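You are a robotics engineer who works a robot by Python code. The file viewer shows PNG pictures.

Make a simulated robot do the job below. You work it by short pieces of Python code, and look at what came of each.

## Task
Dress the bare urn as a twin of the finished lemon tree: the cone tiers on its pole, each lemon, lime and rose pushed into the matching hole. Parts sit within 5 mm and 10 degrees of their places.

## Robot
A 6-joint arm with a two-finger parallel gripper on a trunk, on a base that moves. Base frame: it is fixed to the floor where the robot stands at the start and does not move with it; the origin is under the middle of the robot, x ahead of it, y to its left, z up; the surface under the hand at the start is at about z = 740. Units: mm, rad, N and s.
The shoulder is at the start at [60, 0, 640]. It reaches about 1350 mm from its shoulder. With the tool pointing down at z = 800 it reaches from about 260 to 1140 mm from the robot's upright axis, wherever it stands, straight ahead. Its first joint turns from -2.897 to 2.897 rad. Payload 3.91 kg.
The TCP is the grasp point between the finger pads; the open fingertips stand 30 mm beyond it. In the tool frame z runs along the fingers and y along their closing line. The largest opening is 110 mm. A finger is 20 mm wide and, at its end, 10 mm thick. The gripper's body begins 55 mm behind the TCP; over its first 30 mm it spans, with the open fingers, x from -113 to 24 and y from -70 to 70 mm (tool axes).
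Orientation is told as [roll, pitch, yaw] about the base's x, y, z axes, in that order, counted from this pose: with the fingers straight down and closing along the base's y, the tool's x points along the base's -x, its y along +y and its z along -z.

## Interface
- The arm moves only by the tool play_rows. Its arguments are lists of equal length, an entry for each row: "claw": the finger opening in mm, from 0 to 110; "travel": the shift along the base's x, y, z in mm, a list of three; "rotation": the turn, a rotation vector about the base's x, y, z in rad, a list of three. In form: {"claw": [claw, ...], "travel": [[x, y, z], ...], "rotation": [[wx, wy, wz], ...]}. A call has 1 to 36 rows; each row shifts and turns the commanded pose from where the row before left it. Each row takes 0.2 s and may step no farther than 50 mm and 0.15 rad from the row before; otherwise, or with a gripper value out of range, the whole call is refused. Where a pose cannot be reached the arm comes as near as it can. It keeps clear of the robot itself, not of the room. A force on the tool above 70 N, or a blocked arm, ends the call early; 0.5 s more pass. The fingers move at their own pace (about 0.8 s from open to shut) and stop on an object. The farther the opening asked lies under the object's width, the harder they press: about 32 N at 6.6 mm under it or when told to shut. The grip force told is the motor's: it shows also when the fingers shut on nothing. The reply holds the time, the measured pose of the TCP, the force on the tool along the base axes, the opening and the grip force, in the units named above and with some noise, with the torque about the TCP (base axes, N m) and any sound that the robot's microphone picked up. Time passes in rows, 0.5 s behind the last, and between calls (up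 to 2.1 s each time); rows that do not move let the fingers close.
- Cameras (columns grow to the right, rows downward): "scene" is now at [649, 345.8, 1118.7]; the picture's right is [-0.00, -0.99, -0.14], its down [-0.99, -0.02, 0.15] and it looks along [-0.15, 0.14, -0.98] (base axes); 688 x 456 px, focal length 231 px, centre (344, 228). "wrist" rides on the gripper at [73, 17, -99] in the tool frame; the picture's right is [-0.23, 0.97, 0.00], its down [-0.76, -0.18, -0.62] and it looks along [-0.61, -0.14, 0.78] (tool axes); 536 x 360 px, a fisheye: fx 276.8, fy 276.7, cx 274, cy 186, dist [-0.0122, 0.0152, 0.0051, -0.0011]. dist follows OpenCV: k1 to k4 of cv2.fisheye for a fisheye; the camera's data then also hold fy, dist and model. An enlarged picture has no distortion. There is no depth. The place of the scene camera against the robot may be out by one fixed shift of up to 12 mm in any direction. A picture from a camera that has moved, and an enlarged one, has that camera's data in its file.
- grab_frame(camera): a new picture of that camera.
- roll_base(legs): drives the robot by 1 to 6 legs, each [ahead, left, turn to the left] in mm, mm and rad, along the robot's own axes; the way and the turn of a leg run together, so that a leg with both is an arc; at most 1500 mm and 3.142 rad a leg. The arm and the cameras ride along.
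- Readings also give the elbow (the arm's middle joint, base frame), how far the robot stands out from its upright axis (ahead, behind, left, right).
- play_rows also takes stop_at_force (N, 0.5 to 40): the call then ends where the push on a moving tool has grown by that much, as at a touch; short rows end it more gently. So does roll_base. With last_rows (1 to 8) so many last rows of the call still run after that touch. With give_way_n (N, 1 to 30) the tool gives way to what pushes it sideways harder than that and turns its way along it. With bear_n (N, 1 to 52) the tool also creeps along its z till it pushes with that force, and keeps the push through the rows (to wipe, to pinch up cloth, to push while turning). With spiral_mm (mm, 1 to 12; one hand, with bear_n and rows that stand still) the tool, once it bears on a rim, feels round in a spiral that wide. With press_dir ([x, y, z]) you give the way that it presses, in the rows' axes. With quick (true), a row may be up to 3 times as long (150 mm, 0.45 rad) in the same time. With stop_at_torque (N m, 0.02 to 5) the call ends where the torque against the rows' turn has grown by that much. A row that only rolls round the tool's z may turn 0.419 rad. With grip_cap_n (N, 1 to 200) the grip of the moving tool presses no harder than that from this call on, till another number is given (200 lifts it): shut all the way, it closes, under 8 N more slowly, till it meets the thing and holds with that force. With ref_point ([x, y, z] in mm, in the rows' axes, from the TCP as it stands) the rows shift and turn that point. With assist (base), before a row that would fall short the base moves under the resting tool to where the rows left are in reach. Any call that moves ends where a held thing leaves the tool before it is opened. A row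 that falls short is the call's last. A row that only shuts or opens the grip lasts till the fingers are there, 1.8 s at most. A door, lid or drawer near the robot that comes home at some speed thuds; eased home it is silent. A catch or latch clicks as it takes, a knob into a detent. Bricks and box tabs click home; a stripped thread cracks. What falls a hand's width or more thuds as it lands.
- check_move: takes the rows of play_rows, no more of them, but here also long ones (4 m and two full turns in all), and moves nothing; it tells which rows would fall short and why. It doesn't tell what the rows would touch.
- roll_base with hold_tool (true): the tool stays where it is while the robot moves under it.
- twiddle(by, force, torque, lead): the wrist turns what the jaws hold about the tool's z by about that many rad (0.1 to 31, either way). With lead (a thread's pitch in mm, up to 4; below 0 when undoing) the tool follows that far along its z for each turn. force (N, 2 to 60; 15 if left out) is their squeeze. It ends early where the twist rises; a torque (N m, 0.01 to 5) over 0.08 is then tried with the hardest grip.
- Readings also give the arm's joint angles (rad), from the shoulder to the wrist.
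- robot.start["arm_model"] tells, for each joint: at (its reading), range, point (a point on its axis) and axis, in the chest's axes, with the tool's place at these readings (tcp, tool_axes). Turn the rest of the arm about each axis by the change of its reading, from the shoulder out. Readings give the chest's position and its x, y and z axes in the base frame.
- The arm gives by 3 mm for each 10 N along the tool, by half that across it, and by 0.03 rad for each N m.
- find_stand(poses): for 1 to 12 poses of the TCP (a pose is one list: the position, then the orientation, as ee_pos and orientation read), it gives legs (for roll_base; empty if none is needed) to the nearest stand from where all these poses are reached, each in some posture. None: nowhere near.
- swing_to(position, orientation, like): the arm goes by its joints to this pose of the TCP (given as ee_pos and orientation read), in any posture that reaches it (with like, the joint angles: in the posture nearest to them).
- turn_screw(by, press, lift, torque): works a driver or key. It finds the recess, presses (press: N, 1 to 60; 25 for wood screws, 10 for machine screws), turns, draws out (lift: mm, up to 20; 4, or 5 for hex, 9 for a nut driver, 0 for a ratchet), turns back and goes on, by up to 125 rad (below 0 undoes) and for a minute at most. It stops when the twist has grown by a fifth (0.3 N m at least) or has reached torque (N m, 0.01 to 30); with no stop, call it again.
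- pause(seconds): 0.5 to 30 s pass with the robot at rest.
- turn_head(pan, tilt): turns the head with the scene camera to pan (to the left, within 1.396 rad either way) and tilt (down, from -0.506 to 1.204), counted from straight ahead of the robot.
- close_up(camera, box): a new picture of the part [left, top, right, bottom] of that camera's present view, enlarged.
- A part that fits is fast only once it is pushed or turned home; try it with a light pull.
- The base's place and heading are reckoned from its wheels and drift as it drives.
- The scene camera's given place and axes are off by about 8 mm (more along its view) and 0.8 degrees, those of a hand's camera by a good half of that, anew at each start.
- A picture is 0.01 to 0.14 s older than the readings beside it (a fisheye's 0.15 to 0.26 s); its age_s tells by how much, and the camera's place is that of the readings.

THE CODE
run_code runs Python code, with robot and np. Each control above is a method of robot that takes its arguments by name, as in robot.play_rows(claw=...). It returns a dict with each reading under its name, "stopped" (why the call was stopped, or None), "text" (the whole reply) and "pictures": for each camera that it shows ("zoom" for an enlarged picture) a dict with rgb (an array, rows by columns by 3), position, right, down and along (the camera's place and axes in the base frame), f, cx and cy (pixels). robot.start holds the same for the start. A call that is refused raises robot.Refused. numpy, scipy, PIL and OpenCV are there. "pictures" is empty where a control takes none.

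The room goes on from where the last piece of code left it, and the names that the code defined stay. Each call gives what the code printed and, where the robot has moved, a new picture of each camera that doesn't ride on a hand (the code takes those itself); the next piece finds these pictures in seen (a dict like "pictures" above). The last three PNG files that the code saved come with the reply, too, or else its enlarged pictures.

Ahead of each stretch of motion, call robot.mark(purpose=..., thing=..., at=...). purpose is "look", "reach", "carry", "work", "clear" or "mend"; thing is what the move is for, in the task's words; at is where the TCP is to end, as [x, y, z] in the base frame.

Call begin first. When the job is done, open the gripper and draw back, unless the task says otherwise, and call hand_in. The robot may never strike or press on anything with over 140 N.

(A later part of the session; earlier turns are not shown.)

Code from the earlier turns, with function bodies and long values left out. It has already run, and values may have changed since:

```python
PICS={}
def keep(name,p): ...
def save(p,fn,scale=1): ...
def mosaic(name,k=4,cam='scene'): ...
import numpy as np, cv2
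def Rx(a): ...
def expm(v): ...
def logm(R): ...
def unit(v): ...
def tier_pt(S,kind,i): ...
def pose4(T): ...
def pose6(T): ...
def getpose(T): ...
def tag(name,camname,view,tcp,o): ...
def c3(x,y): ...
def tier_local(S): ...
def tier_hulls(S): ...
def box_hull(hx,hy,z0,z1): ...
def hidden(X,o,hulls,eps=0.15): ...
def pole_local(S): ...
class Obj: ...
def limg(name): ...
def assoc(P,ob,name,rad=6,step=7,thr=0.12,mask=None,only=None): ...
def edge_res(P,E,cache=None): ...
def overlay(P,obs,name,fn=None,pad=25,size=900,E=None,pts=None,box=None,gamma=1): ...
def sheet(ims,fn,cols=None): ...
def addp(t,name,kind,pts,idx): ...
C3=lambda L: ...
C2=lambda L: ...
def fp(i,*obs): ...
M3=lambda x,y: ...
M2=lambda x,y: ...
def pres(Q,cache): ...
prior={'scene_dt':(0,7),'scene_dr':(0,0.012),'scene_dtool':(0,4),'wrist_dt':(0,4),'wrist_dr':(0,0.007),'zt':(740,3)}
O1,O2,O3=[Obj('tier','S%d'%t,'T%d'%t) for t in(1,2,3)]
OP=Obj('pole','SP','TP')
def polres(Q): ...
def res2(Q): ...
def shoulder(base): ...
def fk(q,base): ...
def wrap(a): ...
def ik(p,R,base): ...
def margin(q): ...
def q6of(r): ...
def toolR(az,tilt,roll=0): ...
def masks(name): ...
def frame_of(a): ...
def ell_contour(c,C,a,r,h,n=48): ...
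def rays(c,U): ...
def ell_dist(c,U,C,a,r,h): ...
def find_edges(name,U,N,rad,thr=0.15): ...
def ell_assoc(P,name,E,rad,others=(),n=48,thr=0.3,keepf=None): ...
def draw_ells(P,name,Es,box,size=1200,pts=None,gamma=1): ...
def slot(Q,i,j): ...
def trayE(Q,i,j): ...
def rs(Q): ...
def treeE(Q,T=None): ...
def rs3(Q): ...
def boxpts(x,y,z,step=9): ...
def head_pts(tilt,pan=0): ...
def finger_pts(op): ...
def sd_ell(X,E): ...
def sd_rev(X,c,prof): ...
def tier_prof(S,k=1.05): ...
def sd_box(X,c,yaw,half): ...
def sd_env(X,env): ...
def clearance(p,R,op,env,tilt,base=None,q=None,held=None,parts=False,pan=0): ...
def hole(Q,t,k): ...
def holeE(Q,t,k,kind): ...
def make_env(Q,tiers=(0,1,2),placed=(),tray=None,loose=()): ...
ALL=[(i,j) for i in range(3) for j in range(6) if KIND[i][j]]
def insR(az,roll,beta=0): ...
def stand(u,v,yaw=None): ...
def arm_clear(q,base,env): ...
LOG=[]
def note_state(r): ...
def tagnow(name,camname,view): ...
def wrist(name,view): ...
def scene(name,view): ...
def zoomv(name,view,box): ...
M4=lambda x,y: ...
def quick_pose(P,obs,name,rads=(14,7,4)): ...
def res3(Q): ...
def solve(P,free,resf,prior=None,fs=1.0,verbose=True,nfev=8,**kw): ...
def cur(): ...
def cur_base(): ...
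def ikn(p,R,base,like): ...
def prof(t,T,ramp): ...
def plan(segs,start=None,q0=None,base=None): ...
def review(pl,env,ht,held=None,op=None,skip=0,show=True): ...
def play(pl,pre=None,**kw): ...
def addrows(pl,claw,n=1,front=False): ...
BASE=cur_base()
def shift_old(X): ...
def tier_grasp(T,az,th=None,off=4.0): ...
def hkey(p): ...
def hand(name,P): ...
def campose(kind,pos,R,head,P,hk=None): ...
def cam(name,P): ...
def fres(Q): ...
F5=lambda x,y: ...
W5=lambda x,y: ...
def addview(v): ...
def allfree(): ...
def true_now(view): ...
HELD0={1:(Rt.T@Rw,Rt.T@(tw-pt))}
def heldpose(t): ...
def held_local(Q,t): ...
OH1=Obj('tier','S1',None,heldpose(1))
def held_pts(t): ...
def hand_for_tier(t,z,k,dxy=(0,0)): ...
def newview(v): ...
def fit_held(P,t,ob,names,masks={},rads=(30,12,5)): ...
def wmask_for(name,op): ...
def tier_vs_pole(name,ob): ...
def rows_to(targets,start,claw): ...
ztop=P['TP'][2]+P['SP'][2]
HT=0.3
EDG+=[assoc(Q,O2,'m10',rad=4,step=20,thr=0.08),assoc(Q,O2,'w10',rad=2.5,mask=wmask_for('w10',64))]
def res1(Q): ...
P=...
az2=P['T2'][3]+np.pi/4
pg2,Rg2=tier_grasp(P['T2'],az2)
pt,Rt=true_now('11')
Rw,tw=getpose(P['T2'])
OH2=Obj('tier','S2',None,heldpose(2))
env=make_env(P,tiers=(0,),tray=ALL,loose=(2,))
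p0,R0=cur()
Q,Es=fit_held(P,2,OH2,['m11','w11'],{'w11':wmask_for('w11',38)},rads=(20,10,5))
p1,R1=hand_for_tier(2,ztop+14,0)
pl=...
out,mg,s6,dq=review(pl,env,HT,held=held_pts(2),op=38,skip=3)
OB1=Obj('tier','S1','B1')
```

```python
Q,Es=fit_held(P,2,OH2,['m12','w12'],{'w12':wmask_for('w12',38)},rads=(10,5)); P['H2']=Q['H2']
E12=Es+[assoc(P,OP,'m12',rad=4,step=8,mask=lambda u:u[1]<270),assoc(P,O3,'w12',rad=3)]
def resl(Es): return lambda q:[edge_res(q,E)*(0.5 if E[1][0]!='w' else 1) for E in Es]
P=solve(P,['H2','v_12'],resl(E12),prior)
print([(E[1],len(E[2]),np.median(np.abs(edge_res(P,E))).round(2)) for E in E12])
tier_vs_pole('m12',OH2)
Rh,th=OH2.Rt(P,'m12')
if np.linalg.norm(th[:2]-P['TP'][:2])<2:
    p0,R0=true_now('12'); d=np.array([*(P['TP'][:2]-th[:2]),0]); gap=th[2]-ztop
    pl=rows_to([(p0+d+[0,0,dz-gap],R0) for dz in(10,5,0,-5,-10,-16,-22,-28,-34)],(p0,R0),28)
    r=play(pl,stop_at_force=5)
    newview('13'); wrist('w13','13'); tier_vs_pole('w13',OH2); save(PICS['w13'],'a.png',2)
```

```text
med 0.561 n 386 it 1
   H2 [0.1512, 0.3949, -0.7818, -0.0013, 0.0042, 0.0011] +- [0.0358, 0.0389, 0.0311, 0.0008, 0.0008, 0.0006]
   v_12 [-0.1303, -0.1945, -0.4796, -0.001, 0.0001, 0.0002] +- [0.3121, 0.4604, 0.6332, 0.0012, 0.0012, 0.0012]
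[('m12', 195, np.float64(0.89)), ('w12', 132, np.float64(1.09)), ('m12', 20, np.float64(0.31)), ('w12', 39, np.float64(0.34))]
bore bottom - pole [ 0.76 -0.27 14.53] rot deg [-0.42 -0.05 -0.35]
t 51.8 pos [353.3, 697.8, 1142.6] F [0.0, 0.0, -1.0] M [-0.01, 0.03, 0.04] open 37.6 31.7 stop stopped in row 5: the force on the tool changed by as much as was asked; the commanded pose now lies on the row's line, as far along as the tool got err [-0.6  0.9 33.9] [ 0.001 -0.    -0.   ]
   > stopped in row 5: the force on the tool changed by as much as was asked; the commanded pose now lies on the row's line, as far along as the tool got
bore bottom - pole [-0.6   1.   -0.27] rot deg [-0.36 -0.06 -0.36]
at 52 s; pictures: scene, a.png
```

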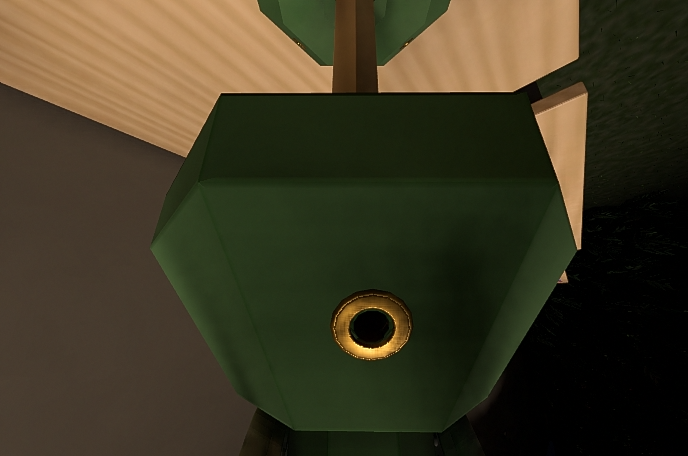

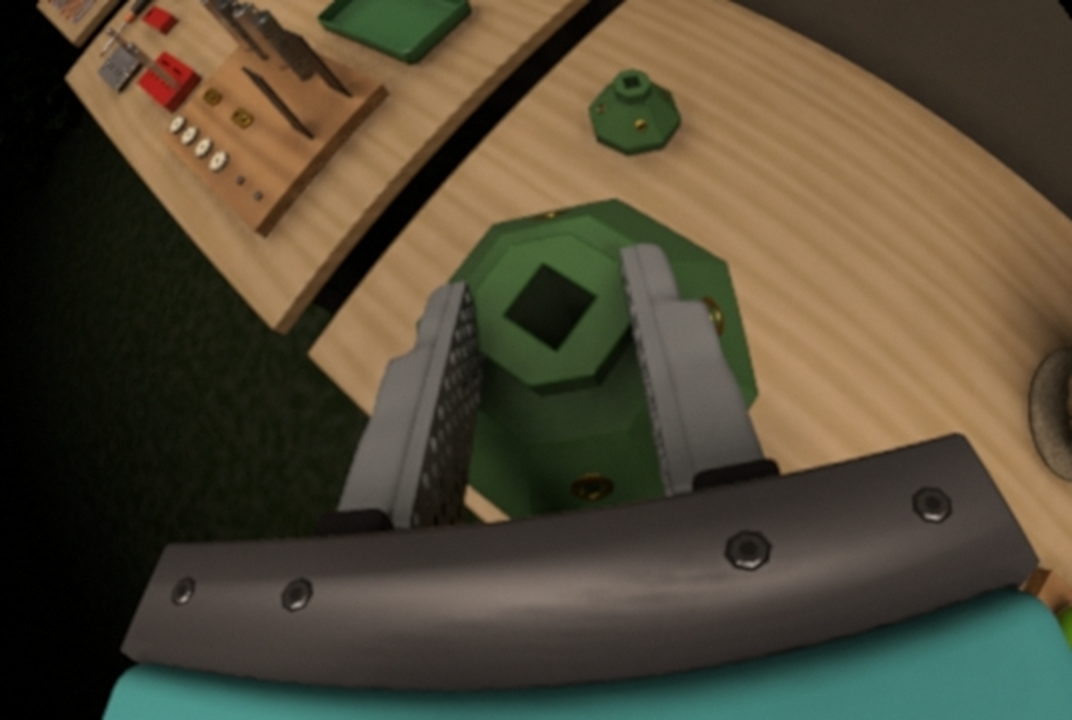

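```python
p=mosaic('m13',3); tagnow('m13','scene','13')
EDG+=E12+[assoc(P,OH2,'m11',rad=6,step=20,thr=0.08),assoc(P,OH2,'w11',rad=2.5,mask=wmask_for('w11',38)),assoc(P,OP,'m13',rad=5,step=8,mask=lambda u:u[1]<270),assoc(P,O3,'w13',rad=3),
      assoc(P,OP,'m8',rad=5,step=15,mask=lambda u:u[1]<630),assoc(P,O3,'w8',rad=3),assoc(P,O3,'m8',rad=4,mask=lambda u:u[0]<660)]
def res4(Q):
    out=res3(Q); R,t=OH1.Rt(Q,'m8'); out.append((t[:2]-Q['TP'][:2])/0.4); R,t=OH1.Rt(Q,'m9'); out.append((t-Q['TP'][:3]-[0,0,Q['SP'][1]])/0.3)
    R,t=OH2.Rt(Q,'m13'); out.append((t[2]-Q['TP'][2]-Q['SP'][2])/0.4)
    return out
P=solve(P,allfree()+['H1','H2'],res4,prior,fs=1.0,verbose=('scene_dt','scene_dr','scene_dw','scene_dtool','wrist_dt','wrist_dr','H1','H2','S2','S1','S3','v_7','v_8','v_9','v_12','v_13','zt','TP','SP'))
print([(E[1],len(E[2]),np.median(np.abs(edge_res(P,E))).round(2)) for E in EDG[-11:]])
for n,o in(('m7',OH1),('m8',OH1),('m9',OH1),('m12',OH2),('m13',OH2)): tier_vs_pole(n,o)
for l in LOG[-8:]: print(l['t'],l['ee_pos'],l['joint angles'])
sheet([overlay(P,[OH2,OP],'m13',size=800,box=[900,0,1250,350]),overlay(P,[OH2],'w13',size=800,box=[190,80,400,290])],'a.png',2)
```

```text
med 0.215 n 6373 it 2
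   scene_dt [0.7223, 4.8487, -7.3324] +- [0.9035, 0.5542, 0.6173]
   scene_dr [-0.0113, -0.0137, -0.0057] +- [0.0009, 0.0009, 0.0008]
   scene_dw [4.3258, -3.1063, -4.8103] +- [0.0833, 0.0683, 0.3592]
   scene_dtool [-0.4802, -0.3625, 1.0926] +- [0.6573, 0.8916, 0.6221]
   wrist_dt [0.1014, -2.9519, 6.5202] +- [0.1924, 0.274, 0.3675]
   wrist_dr [-0.0025, -0.0047, -0.0026] +- [0.0009, 0.0008, 0.001]
   zt 740.1633 +- [0.505]
   S1 [75.0871, 15.6076, 49.865, 51.7593, 19.0023, 67.7699, 8.3424, 62.2946, 34.0655] +- [0.0747, 0.1149, 0.0525, 0.1142, 0.0308, 0.1184, 0.0445, 0.1803, 0.236]
   S2 [56.6583, 15.281, 31.6559, 51.1078, 18.814, 67.0983, 8.3581, 44.21, 33.6325] +- [0.0798, 0.0324, 0.0513, 0.0758, 0.0331, 0.0998, 0.0665, 0.3194, 0.8101]
   S3 [48.8846, 16.276, 23.8231, 51.953, 18.9753, 67.9093, 8.3909, 36.3294, 34.3434] +- [0.0565, 0.083, 0.0514, 0.0975, 0.0389, 0.0998, 0.0554, 0.3597, 0.2843]
   SP [7.8815, 110.4016, 321.5417] +- [0.0225, 0.3342, 0.3939]
   TP [364.2167, 713.0761, 740.1633, 0.2323] +- [0.3238, 0.3589, 0.5148, 0.0031]
   v_7 [-0.705, -0.6292, 0.1289, -0.0006, -0.0004, -0.0017] +- [0.3272, 0.379, 0.5562, 0.0011, 0.0009, 0.0008]
   v_8 [0.1069, -0.1298, -0.0369, -0.0005, -0.0009, -0.0011] +- [0.3221, 0.3696, 0.5539, 0.0011, 0.001, 0.0009]
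   v_9 [0.8103, 0.6424, 0.2977, 0.0003, -0.0003, -0.0] +- [0.4191, 0.4016, 0.433, 0.0015, 0.0015, 0.0015]
   v_12 [-0.4588, -0.1522, -0.2837, -0.0005, 0.0005, 0.0003] +- [0.3661, 0.43, 0.6478, 0.0012, 0.0011, 0.0013]
   v_13 [0.4125, 0.2251, -0.2235, 0.0001, -0.0, -0.0003] +- [0.3823, 0.4435, 0.4384, 0.0012, 0.0012, 0.0013]
   H1 [-0.4816, -0.0383, -0.8812, 0.0046, 0.0037, 0.0189] +- [0.2278, 0.2322, 0.3176, 0.0017, 0.0017, 0.001]
   H2 [-0.2462, -0.1427, -0.2714, 0.0002, 0.0017, 0.0019] +- [0.2167, 0.2188, 0.2743, 0.001, 0.0009, 0.001]
[('m12', 195, np.float64(0.49)), ('w12', 132, np.float64(0.33)), ('m12', 20, np.float64(0.27)), ('w12', 39, np.float64(0.34)), ('m11', 167, np.float64(0.33)), ('w11', 116, np.float64(0.33)), ('m13', 17, np.float64(0.35)), ('w13', 41, np.float64(0.44)), ('m8', 37, np.float64(0.19)), ('w8', 43, np.float64(0.59)), ('m8', 86, np.float64(0.26))]
bore bottom - pole [-0.84  1.47 15.53] rot deg [-0.03  0.24  0.44]
bore bottom - pole [ -0.1   -0.22 -37.53] rot deg [-0.02  0.22  0.47]
bore bottom - pole [  -0.26   -0.15 -211.2 ] rot deg [0.21 0.01 0.34]
bore bottom - pole [ 0.76 -0.28 15.27] rot deg [-0.28 -0.14 -0.3 ]
bore bottom - pole [0.19 1.14 0.05] rot deg [-0.24 -0.17 -0.33]
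22.2 [354.4, 699.7, 1157.9] [-0.538, -0.443, 0.0, 1.932, 0.476, 0.871, 2.517]
25.1 [354.3, 697.5, 1105.0] [-0.532, -0.456, 0.0, 2.035, 0.522, 0.792, 2.45]
33.0 [353.1, 696.5, 930.9] [-0.534, -0.426, 0.0, 2.337, 0.784, 0.524, 2.122]
34.2 [353.1, 696.5, 931.0] [-0.534, -0.426, 0.0, 2.337, 0.784, 0.524, 2.122]
41.6 [833.1, 136.5, 874.0] [0.476, 0.438, 0.0, 1.499, 0.988, 1.122, 1.44]
43.6 [850.4, 156.3, 821.2] [0.445, 0.478, 0.0, 1.534, 1.025, 1.059, 1.386]
50.2 [354.8, 696.8, 1157.9] [-0.531, -0.445, 0.0, 1.936, 0.487, 0.867, 2.501]
51.8 [353.3, 697.8, 1142.6] [-0.536, -0.449, 0.0, 1.963, 0.492, 0.843, 2.491]
at 52 s; pictures: a.png
```

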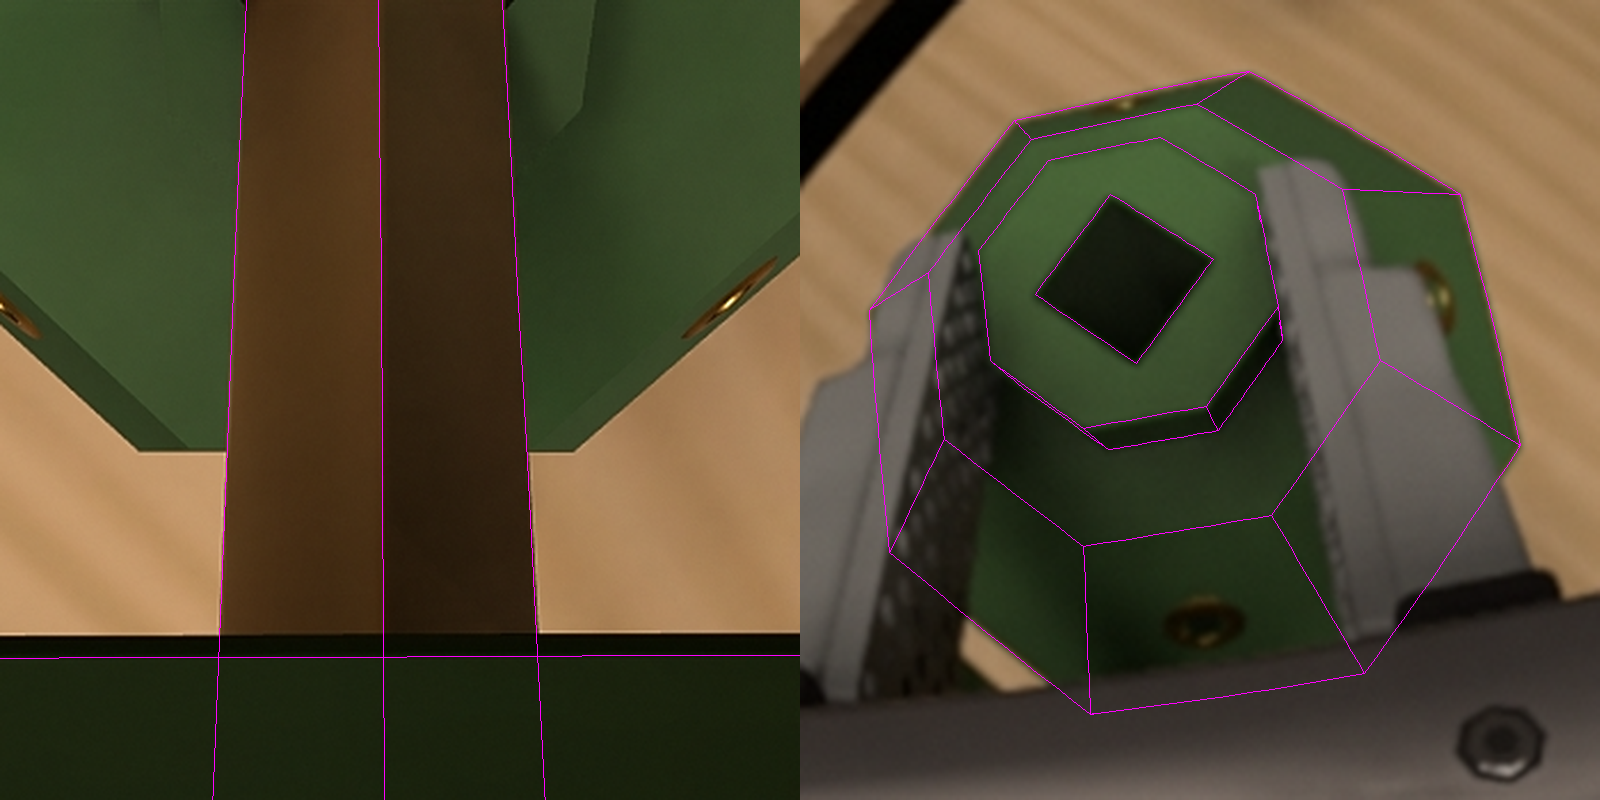

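```python
robot.mark(purpose='mend',thing='middle cone tier',at=[354,697,1108])
p0,R0=true_now('13'); d=np.array([-0.25,-1.15,0])
pl=rows_to([(p0+d+[0,0,dz],R0) for dz in(1.5,-1,-4,-8,-13,-18,-23,-28,-34)],(p0,R0),28)
r=play(pl,stop_at_force=5); print(r['joint angles'])
newview('14'); wrist('w14','14'); tier_vs_pole('w14',OH2); save(PICS['w14'],'a.png',2)
```

```text
t 54.5 pos [353.1, 697.3, 1108.0] F [1.0, -0.1, -1.5] M [0.0, -0.03, -0.01] open 37.6 31.2 stop None err [-0.4  0.4 -0.4] [ 0.    -0.001  0.002]
[-0.532, -0.457, 0.0, 2.033, 0.524, 0.791, 2.447]
bore bottom - pole [ -0.36   0.47 -34.31] rot deg [-0.22 -0.23 -0.24]
at 55 s; pictures: scene, a.png
```

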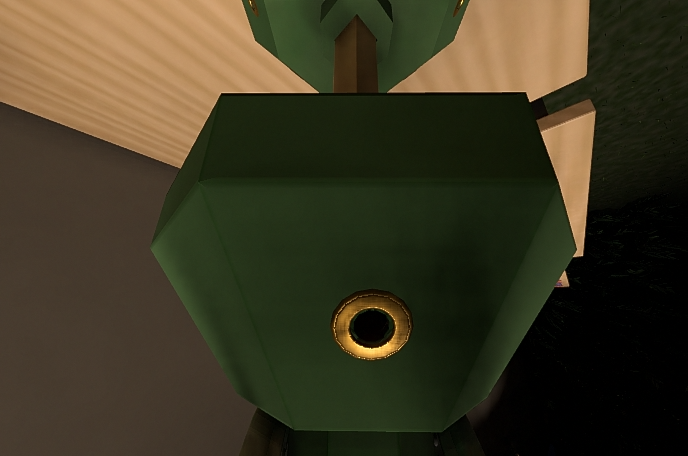

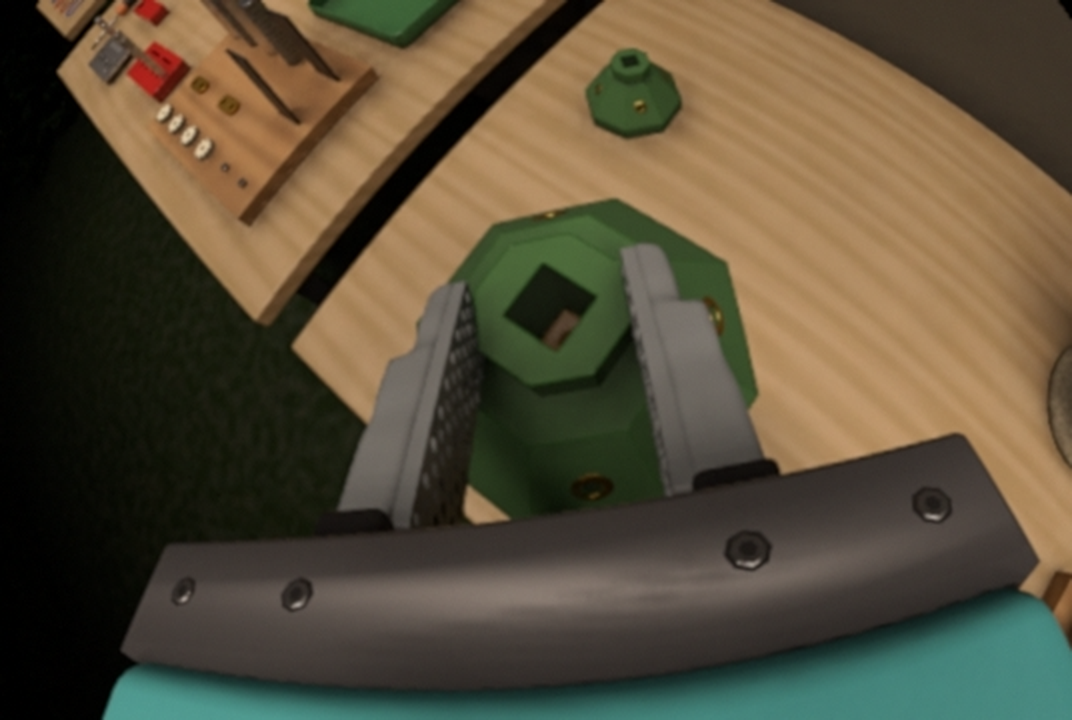

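```python
robot.mark(purpose='carry',thing='middle cone tier',at=[353,697,999])
p0,R0=cur(); drop=p0[2]-(930.9+68)+3
n=12; pl=rows_to([(p0+np.array([0.3,0.0,0])*min(1,(i+1)/3)-[0,0,drop*(i+1)/n],R0) for i in range(n)],(p0,R0),28)
r=play(pl,stop_at_force=6); print(r['joint angles'])
newview('15'); wrist('w15','15'); tier_vs_pole('w15',OH2); save(PICS['w15'],'a.png',2)
env=make_env(P,tiers=(0,1),tray=ALL,loose=(2,))
for k in range(8):
    az=P['T3'][3]+k*np.pi/4; p,R=tier_grasp(P['T3'],az); so=ik(p,R,BASE)
    if so: print(k,so[0].round(2),round(margin(so[0]),2),clearance(p,R,64,env,HT,BASE,so[0],parts=True))
```

```text
t 56.2 pos [353.8, 696.6, 1090.3] F [1.1, 0.9, -3.4] M [0.0, 0.03, 0.01] open 37.6 31.8 stop stopped in row 3: the force on the tool changed by as much as was asked; the commanded pose now lies on the row's line, as far along as the tool got err [ 0.4 -0.7 94.4] [ 0.002  0.003 -0.001]
   > stopped in row 3: the force on the tool changed by as much as was asked; the commanded pose now lies on the row's line, as far along as the tool got
[-0.531, -0.459, 0.0, 2.068, 0.543, 0.764, 2.421]
bore bottom - pole [  0.1   -0.09 -52.01] rot deg [-0.11 -0.05 -0.31]
0 [-0.94  0.47  1.56 -0.97  1.23 -1.25] 0.78 {'finger': (6.9, 'loose2'), 'body': (63.3, 'loose2'), 'wcam': (133.8, 'loose2'), 'head': (18.1, 'table'), 'upper': (152.7, 'pole'), 'fore': (65.8, 'pole')}
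1 [-0.85  0.29  1.84 -1.17  0.51 -1.62] 0.73 {'finger': (6.9, 'loose2'), 'body': (63.3, 'loose2'), 'wcam': (133.8, 'loose2'), 'head': (18.1, 'table'), 'upper': (215.7, 'table'), 'fore': (14.0, 'pole')}
2 [-0.66  0.26  1.87  1.12  0.32  1.8 ] 0.69 {'finger': (6.9, 'loose2'), 'body': (59.4, 'tier1'), 'wcam': (133.8, 'loose2'), 'head': (18.1, 'table'), 'upper': (213.0, 'table'), 'fore': (-40.9, 'pole')}
3 [-0.53  0.41  1.65  1.04  1.06  1.33] 0.92 {'finger': (6.9, 'loose2'), 'body': (63.3, 'loose2'), 'wcam': (133.8, 'loose2'), 'head': (18.1, 'table'), 'upper': (168.9, 'pole'), 'fore': (26.1, 'pole')}
4 [-0.54  0.64  1.27  0.77  1.7   1.  ] 0.3 {'finger': (6.9, 'loose2'), 'body': (63.3, 'loose2'), 'wcam': (133.8, 'loose2'), 'head': (18.1, 'table'), 'upper': (48.4, 'pole'), 'fore': (18.9, 'pole')}
5 [-0.65  0.83  0.92  0.39  2.2   0.5 ] -0.2 {'finger': (6.9, 'loose2'), 'body': (63.3, 'loose2'), 'wcam': (133.8, 'loose2'), 'head': (18.1, 'table'), 'upper': (-42.5, 'pole'), 'fore': (-40.5, 'pole')}
6 [-0.78  0.86  0.87 -0.25  2.28 -0.32] -0.27 {'finger': (6.9, 'loose2'), 'body': (63.3, 'loose2'), 'wcam': (133.8, 'loose2'), 'head': (18.1, 'table'), 'upper': (-44.4, 'tier1'), 'fore': (-22.8, 'pole')}
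7 [-0.9   0.7   1.17 -0.7   1.85 -0.9 ] 0.16 {'finger': (6.9, 'loose2'), 'body': (63.3, 'loose2'), 'wcam': (133.8, 'loose2'), 'head': (18.1, 'table'), 'upper': (45.7, 'pole'), 'fore': (39.6, 'pole')}
at 56 s; pictures: scene, a.png
```

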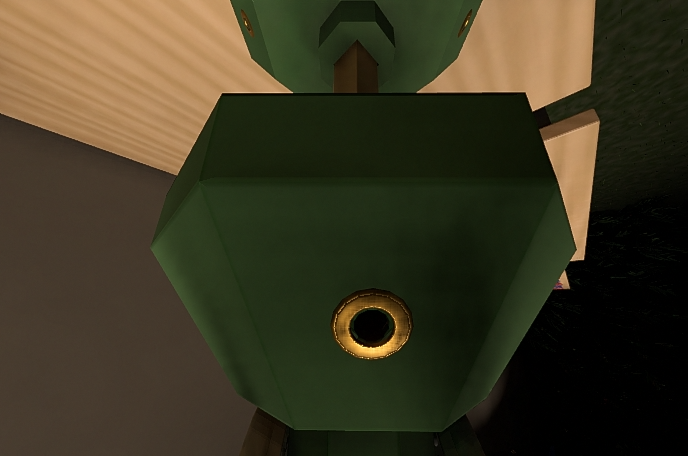

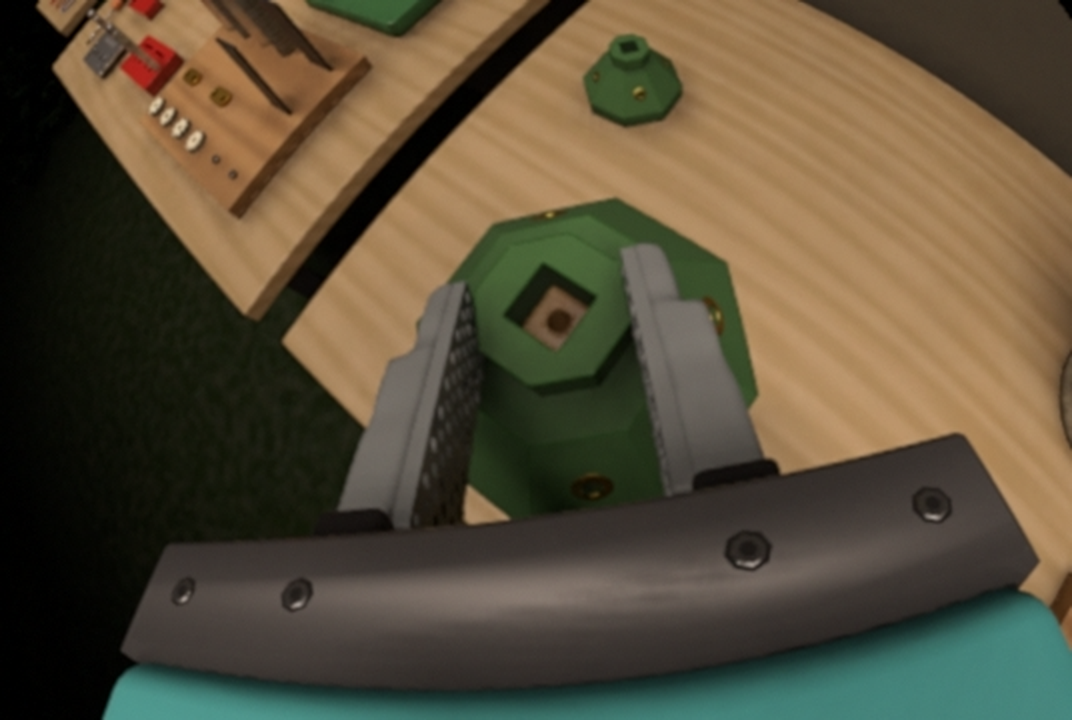

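```python
z=robot.close_up(camera='wrist',box=[235,120,315,190])['pictures']['zoom']; keep('wz15',z); tagnow('wz15','wrist','15')
print({k:v for k,v in z.items() if k not in('rgb','Rt')}); save(z,'a.png',2)
p=mosaic('m15',3); tagnow('m15','scene','15')
E=[assoc(P,OP,'m15',rad=5,step=6,mask=lambda u:150<u[1]<270),assoc(P,O3,'w15',rad=3),assoc(P,OB1,'m15',rad=5,step=15,mask=lambda u:u[1]<270 and not 1000<u[0]<1140)]
Q=solve(P,['v_15'],resl(E),prior); P['v_15']=Q['v_15']; tier_vs_pole('m15',OH2)
Q,Es=fit_held(P,2,OH2,['w15'],{'w15':wmask_for('w15',38)},rads=(3,3)); print(Q['H2'],P['H2'])
overlay(P,[OH2,OP],'w15','b.png',box=[235,120,315,190],size=900)
print(r['text'])
```

```text
{'position': array([ 349.7,  660.5, 1208.2]), 'right': array([ 0.751, -0.636, -0.176]), 'down': array([-0.66 , -0.721, -0.211]), 'along': array([ 0.007,  0.274, -0.962]), 'f': 1804.9, 'cx': 260.6, 'cy': 476.1, 'age_s': 0.182, 'cam': 'wrist', 'view': '15', 'tcp': array([ 353.8,  696.6, 1090.3]), 'open': 37.6, 'head': [-0.002, 0.302]}
med 0.19 n 152 it 1
   v_15 [0.2168, -0.4623, 0.0126, -0.0011, -0.001, 0.0009] +- [0.1848, 0.2036, 0.1458, 0.001, 0.0009, 0.001]
bore bottom - pole [  0.38  -0.63 -52.  ] rot deg [-0.17 -0.11 -0.27]
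[-0.256 -0.078 -1.284  0.001 -0.004 -0.002] [-0.246 -0.143 -0.271  0.     0.002  0.002]
t: 56.2
ee_pos: [353.8, 696.6, 1090.3]
orientation: [0.001, 0.903, -2.13]
ft_force: [1.1, 0.9, -3.4]
moment: [0.0, 0.03, 0.01]
opening: 37.6
finger_force: 31.8
joint angles: [-0.531, -0.459, 0.0, 2.068, 0.543, 0.764, 2.421]
elbow: [-205.6, 280.0, 1193.1]
joints allow a turn about the tool's z of: [0.524, -5.411]
robot x, y, heading: [-76.5, 390.5, 0.008]
stands out: [470.0, 305.0, 342.0, 305.0]
chest position: [-13.1, 391.9, 639.5]
chest axes: [[1.0, 0.0069, -0.0011], [-0.0069, 1.0, -0.0002], [0.0011, 0.0002, 1.0]]
head pan, tilt: [-0.002, 0.302]
stopped in row 3: the force on the tool changed by as much as was asked; the commanded pose now lies on the row's line, as far along as the tool got
at 56 s; pictures: a.png, b.png
```

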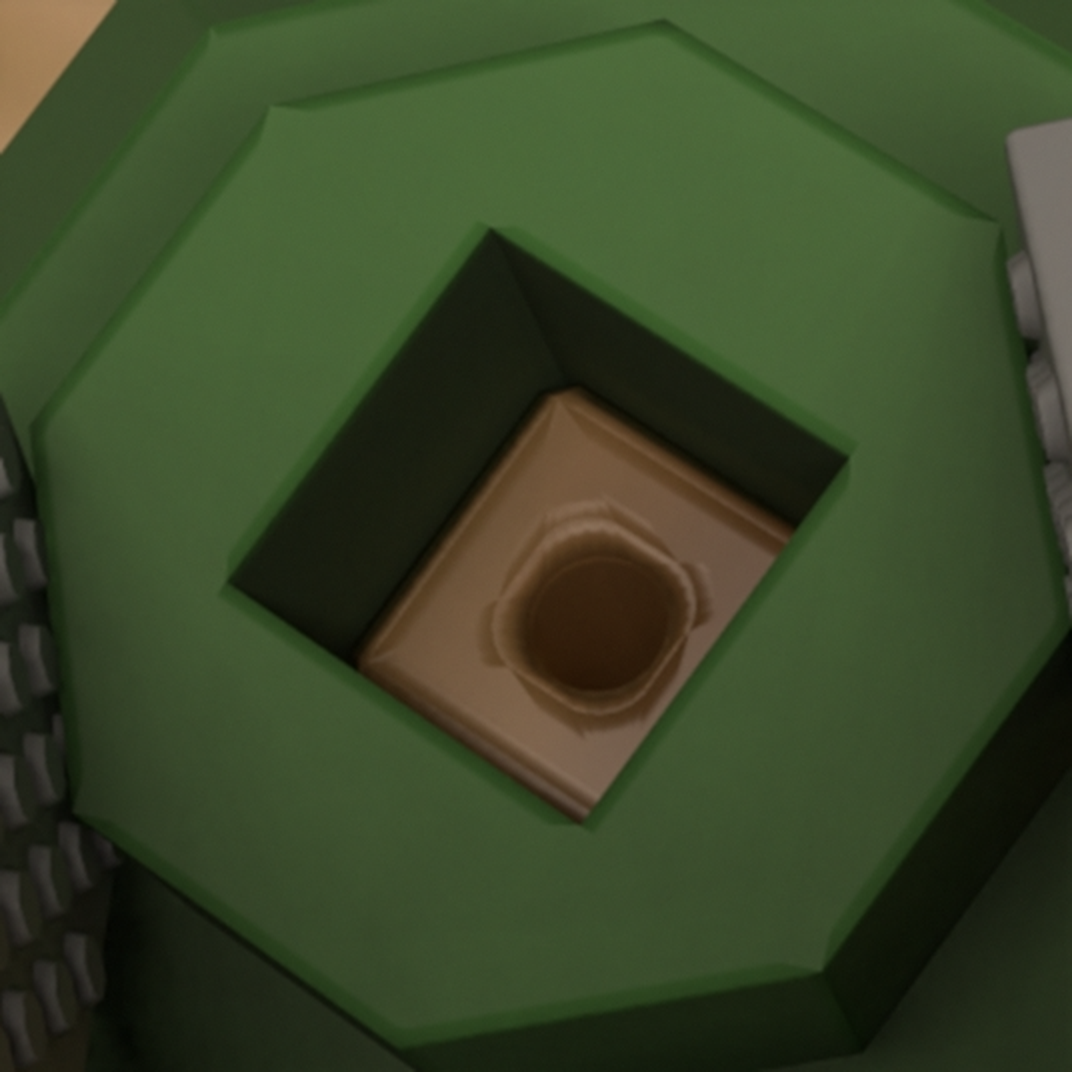

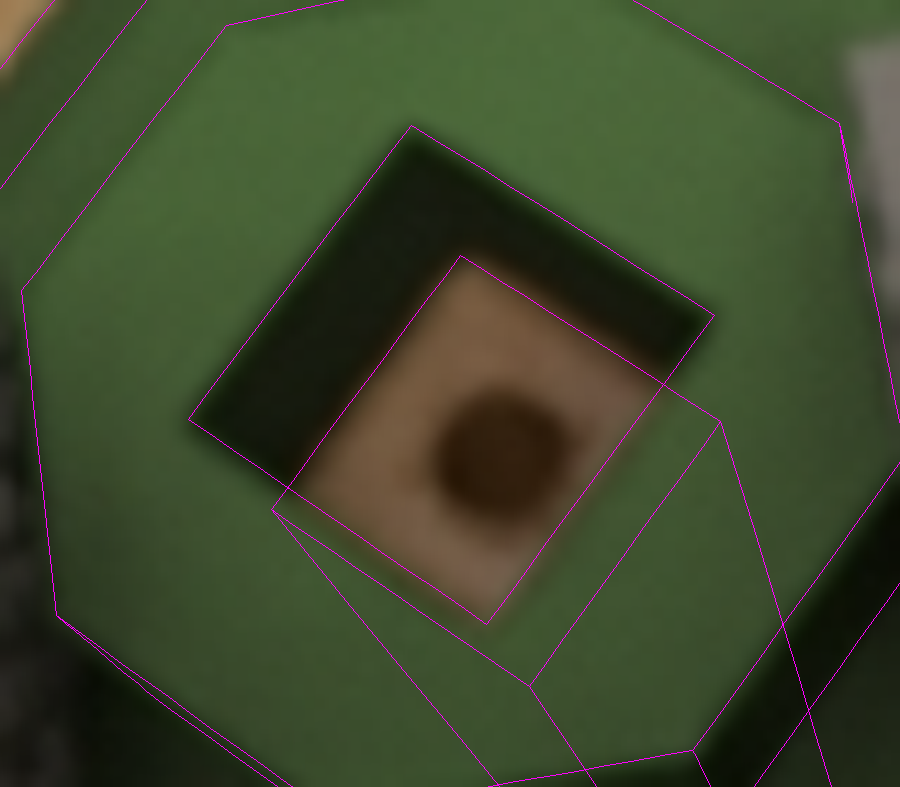

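```python
p0,R0=cur(); drop=p0[2]-(930.9+68)+3; d=np.array([-0.3,0.6,0])
zs=[0.5,-2,-6]+list(np.linspace(-6,-drop,10)[1:])
pl=rows_to([(p0+d+[0,0,dz],R0) for dz in zs],(p0,R0),28)
r=play(pl,stop_at_force=8); print(r['joint angles'])
newview('16'); wrist('w16','16'); tier_vs_pole('w16',OH2); save(PICS['w16'],'a.png',2)
```

```text
t 61.2 pos [354.4, 696.6, 1000.5] F [2.5, 1.3, 0.0] M [0.07, -0.01, 0.0] open 37.6 31.6 stop stopped in row 12: the force on the tool changed by as much as was asked; the commanded pose now lies on the row's line, as far along as the tool got err [ 0.9 -0.6  4.6] [ 0.    -0.003 -0.001]
   > stopped in row 12: the force on the tool changed by as much as was asked; the commanded pose now lies on the row's line, as far along as the tool got
[-0.531, -0.454, 0.0, 2.231, 0.66, 0.623, 2.271]
bore bottom - pole [   0.98   -0.07 -141.77] rot deg [-0.08 -0.23 -0.38]
at 61 s; pictures: scene, a.png
```

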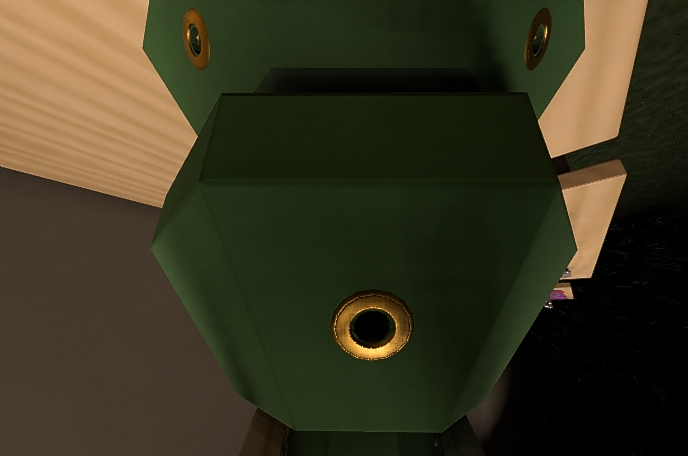

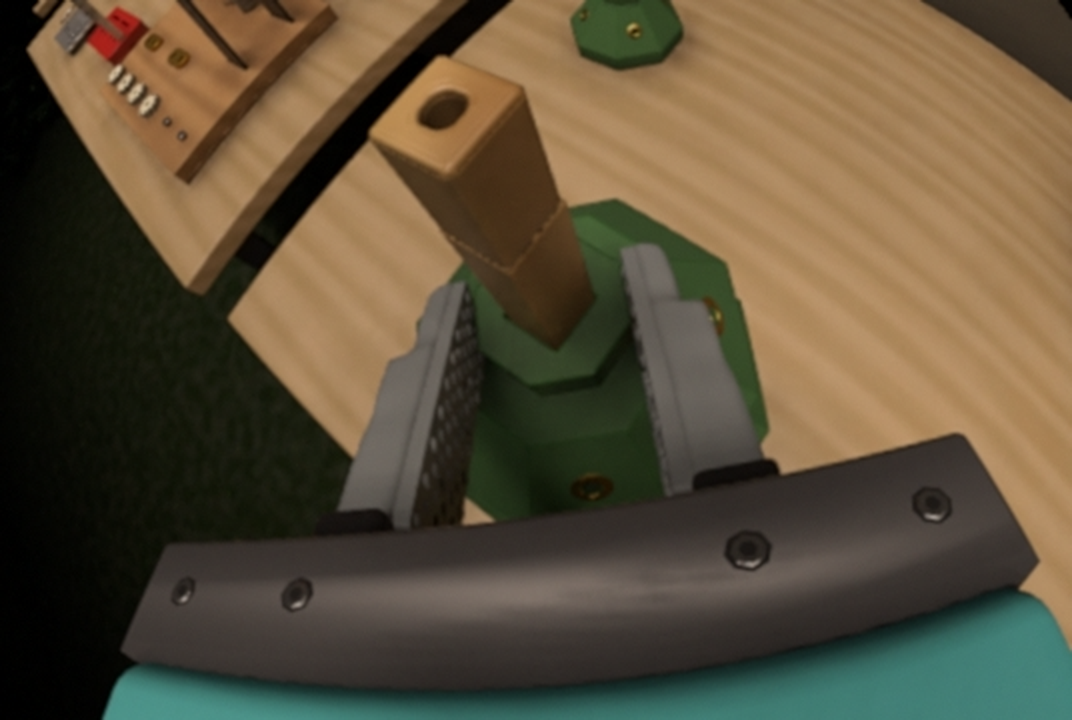

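```python
for t,a0 in((1,75.),(2,57.),(3,49.)): P['S%d'%t]=np.array([a0,16,a0-25.2,51.9,19,67.9,8.4,a0-12.6,34.])
def best_route(first,cands,last,env,held=None,op=None,skip=3,claw=None,want=25,start=None):
    res=[]
    for mids in cands:
        try: pl=plan(first+mids+last,start=start)
        except ValueError: continue
        if claw is not None: pl['claw'][:]=claw
        out,mg,s6,dq=review(pl,env,HT,held=held,op=op,skip=skip,show=False); c=min(v[0] for v in out.values())
        res.append((min(c,want)-0.8*pl['n']-(100 if mg<0.03 or s6<0.25 or pl['n']>35 else 0),pl,mids))
    res.sort(key=lambda x:-x[0]); pl=res[0][1]; print('route',[(np.round(m['p']).tolist(),m.get('lap')) for m in res[0][2]]); review(pl,env,HT,held=held,op=op,skip=skip); return pl
p0,R0=cur(); az3=P['T3'][3]+3*np.pi/4; pg3,Rg3=tier_grasp(P['T3'],az3); pre3=pg3-Rg3[:,2]*35+[0,0,30]
back=p0-R0[:,2]*55
pl=best_route([dict(p=back,R=R0,mode='L',v=120)],[[dict(p=[x,y,z],R=Rg3,mode='C',lap=0.5)] for x in(480,540,600) for y in(600,660,720) for z in(1020,1080)],[dict(p=pre3,R=Rg3,mode='C',v=200,lap=0.8)],env,claw=64)
print(np.array([p for p,R in pl['poses']]))
```

```text
route [([480, 600, 1020], 0.5)]
rows 21 margin 0.34 q6min 0.62 dq 0.15 {'finger': (22.2, 'pole', 5), 'body': (71.1, 'pole', 3), 'wcam': (101.5, 'pole', 3), 'head': (68.1, 'tier1', 3), 'upper': (186.4, 'table', 21), 'fore': (51.2, 'pole', 21)}
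[[ 354.4    696.6   1000.5  ]
 [ 353.051  694.464 1002.484]
 [ 346.174  683.583 1012.594]
 [ 337.96   668.231 1026.297]
 [ 341.943  656.647 1032.806]
 [ 359.958  648.463 1031.683]
 [ 381.393  639.809 1029.597]
 [ 402.842  631.15  1027.509]
 [ 424.291  622.49  1025.422]
 [ 446.858  616.243 1022.237]
 [ 473.88   623.384 1013.378]
 [ 499.129  647.794  998.978]
 [ 516.858  679.577  983.813]
 [ 532.06   712.385  968.892]
 [ 547.259  745.194  953.971]
 [ 562.457  778.003  939.051]
 [ 577.656  810.812  924.13 ]
 [ 592.854  843.622  909.21 ]
 [ 608.052  876.43   894.29 ]
 [ 621.728  905.952  880.864]
 [ 629.075  921.812  873.652]
 [ 630.335  924.533  872.414]]
at 61 s; pictures: none, as the robot has not moved
```

```python
back=p0-R0[:,2]*70
pl=best_route([dict(p=back,R=R0,mode='L',v=130)],[[dict(p=[x,y,z],R=Rg3,mode='C',lap=0.5)] for x in(480,520) for y in(600,640) for z in(1020,)],[dict(p=pre3,R=Rg3,mode='C',v=200,lap=0.8)],env,claw=64,want=35)
robot.mark(purpose='reach',thing='top cone tier',at=pg3.round(1).tolist())
r=play(addrows(pl,64,1,front=True))
newview('17'); p=mosaic('m17',3); tagnow('m17','scene','17'); wrist('w17','17')
Q=quick_pose(P,[O3],'m17',(18,8,4))
E17=[assoc(Q,O3,'m17',rad=5,step=20,thr=0.08),assoc(Q,O3,'w17',rad=2.5,mask=wmask_for('w17',64))]
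Q=solve(Q,['v_17'],resl(E17),prior); P['v_17']=Q['v_17']; print([(E[1],len(E[2]),np.median(np.abs(edge_res(P,E))).round(2)) for E in E17])
sheet([overlay(P,[O3],'m17',size=1000,box=[0,0,2064,1368],gamma=0.7),overlay(P,[O3],'w17',size=1000,box=[0,0,536,360])],'a.png',1)
```

```text
route [([480, 600, 1020], 0.5)]
rows 22 margin 0.34 q6min 0.62 dq 0.15 {'finger': (29.3, 'pole', 3), 'body': (70.1, 'pole', 3), 'wcam': (100.4, 'pole', 3), 'head': (66.4, 'tier1', 3), 'upper': (186.4, 'table', 22), 'fore': (51.2, 'pole', 22)}
t 67.2 pos [627.7, 924.2, 872.4] F [0.0, 1.1, 0.3] M [0.03, -0.02, 0.02] open 63.5 0.1 stop None err [-2.6 -0.3 -0. ] [-0.007 -0.002  0.004]
med 0.313 n 351 it 1
   v_17 [1.1526, 0.1511, -0.8511, -0.0001, -0.0003, -0.0001] +- [0.109, 0.1245, 0.0568, 0.0011, 0.001, 0.0011]
[('m17', 222, np.float64(0.39)), ('w17', 129, np.float64(0.64))]
at 67 s; pictures: scene, a.png
```

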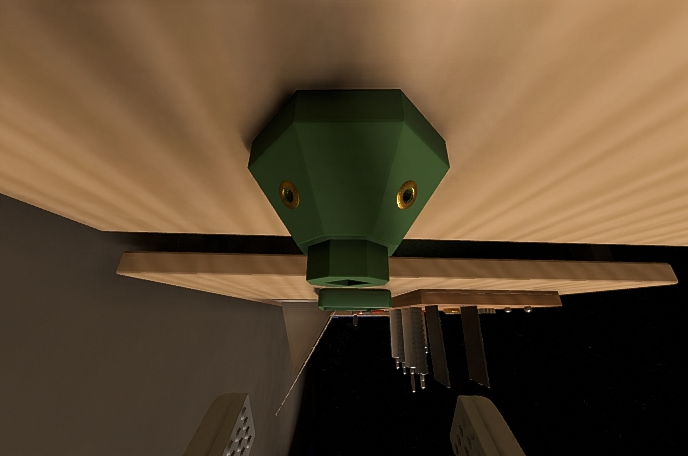

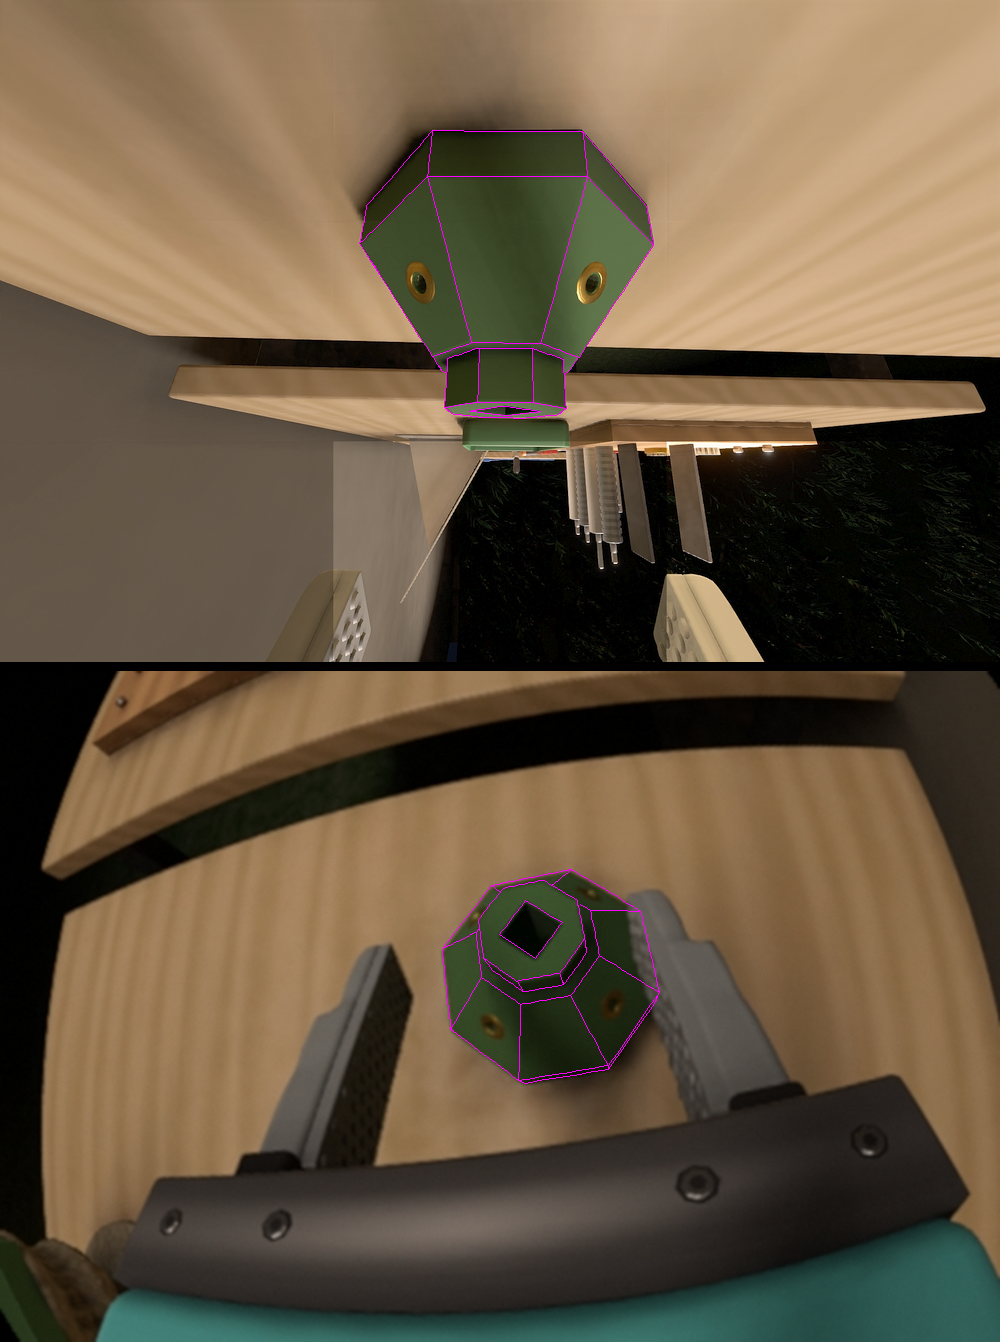

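```python
pl=plan([dict(p=pg3,R=Rg3,mode='L',v=90)],start=true_now('17')); pl['claw'][:]=64; review(pl,env,HT)
r=play(addrows(addrows(pl,64,1),28,1))
def wzoom(name,view,box):
    keep(name,robot.close_up(camera='wrist',box=list(box))['pictures']['zoom']); tagnow(name,'wrist',view); return PICS[name]
newview('18'); p=mosaic('m18',2); tagnow('m18','scene','18'); wrist('w18','18'); wzoom('wz18','18',[200,80,390,270])
pt,Rt=true_now('18'); Rw,tw=getpose(P['T3']); HELD0[3]=(Rt.T@Rw,Rt.T@(tw-pt)); P['H3']=np.zeros(6); prior['H3']=prior['H1']
OH3=Obj('tier','S3',None,heldpose(3))
Q,Es=fit_held(P,3,OH3,['m18','w18'],{'w18':wmask_for('w18',38)},rads=(14,8,5)); P['H3']=Q['H3']; print(P['H3'],PICS['wz18']['rgb'].shape)
sheet([overlay(P,[OH3],'m18',size=1000,box=[0,0,1376,912],gamma=0.7),overlay(P,[OH3],'wz18',size=800)],'a.png',1)
p1,R1=hand_for_tier(3,ztop+12,-1); print(p1,ik(p1,R1,BASE)[0])
env=make_env(P,tiers=(0,1),tray=ALL)
p0,R0=cur()
pl=plan([dict(p=[p0[0],p0[1],p1[2]+8],R=R0,mode='L',v=200),dict(p=p1,R=R1,mode='C',v=200,lap=1.4)]); review(pl,env,HT,held=held_pts(3),op=38,skip=3)
```

```text
rows 7 margin 0.88 q6min 1.06 dq 0.02 {'finger': (6.9, 'loose2', 7), 'body': (63.3, 'loose2', 7), 'wcam': (133.8, 'loose2', 7), 'head': (18.1, 'table', 7), 'upper': (168.9, 'pole', 7), 'fore': (26.1, 'pole', 7)}
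t 69.6 pos [624.0, 951.0, 820.7] F [-1.0, 0.3, 0.5] M [-0.04, -0.01, -0.04] open 37.5 31.9 stop None err [ 0.4 -0.1  0.1] [-0.002  0.003  0.003]
   > mean force: [-0.28, 0.15, -0.05]
[ 0.127  0.231  0.71   0.    -0.     0.001] (536, 536, 3)
[ 353.954  696.22  1153.385] [-0.522 -0.447  1.945  0.504  0.875  2.483]
rows 19 margin 0.52 q6min 0.87 dq 0.10 {'finger': (65.6, 'pole', 18), 'body': (111.4, 'pole', 15), 'wcam': (207.5, 'pole', 16), 'head': (35.0, 'pole', 15), 'held': (11.8, 'pole', 18), 'upper': (183.8, 'pole', 3), 'fore': (37.4, 'pole', 3)}
at 70 s; pictures: scene, a.png
```

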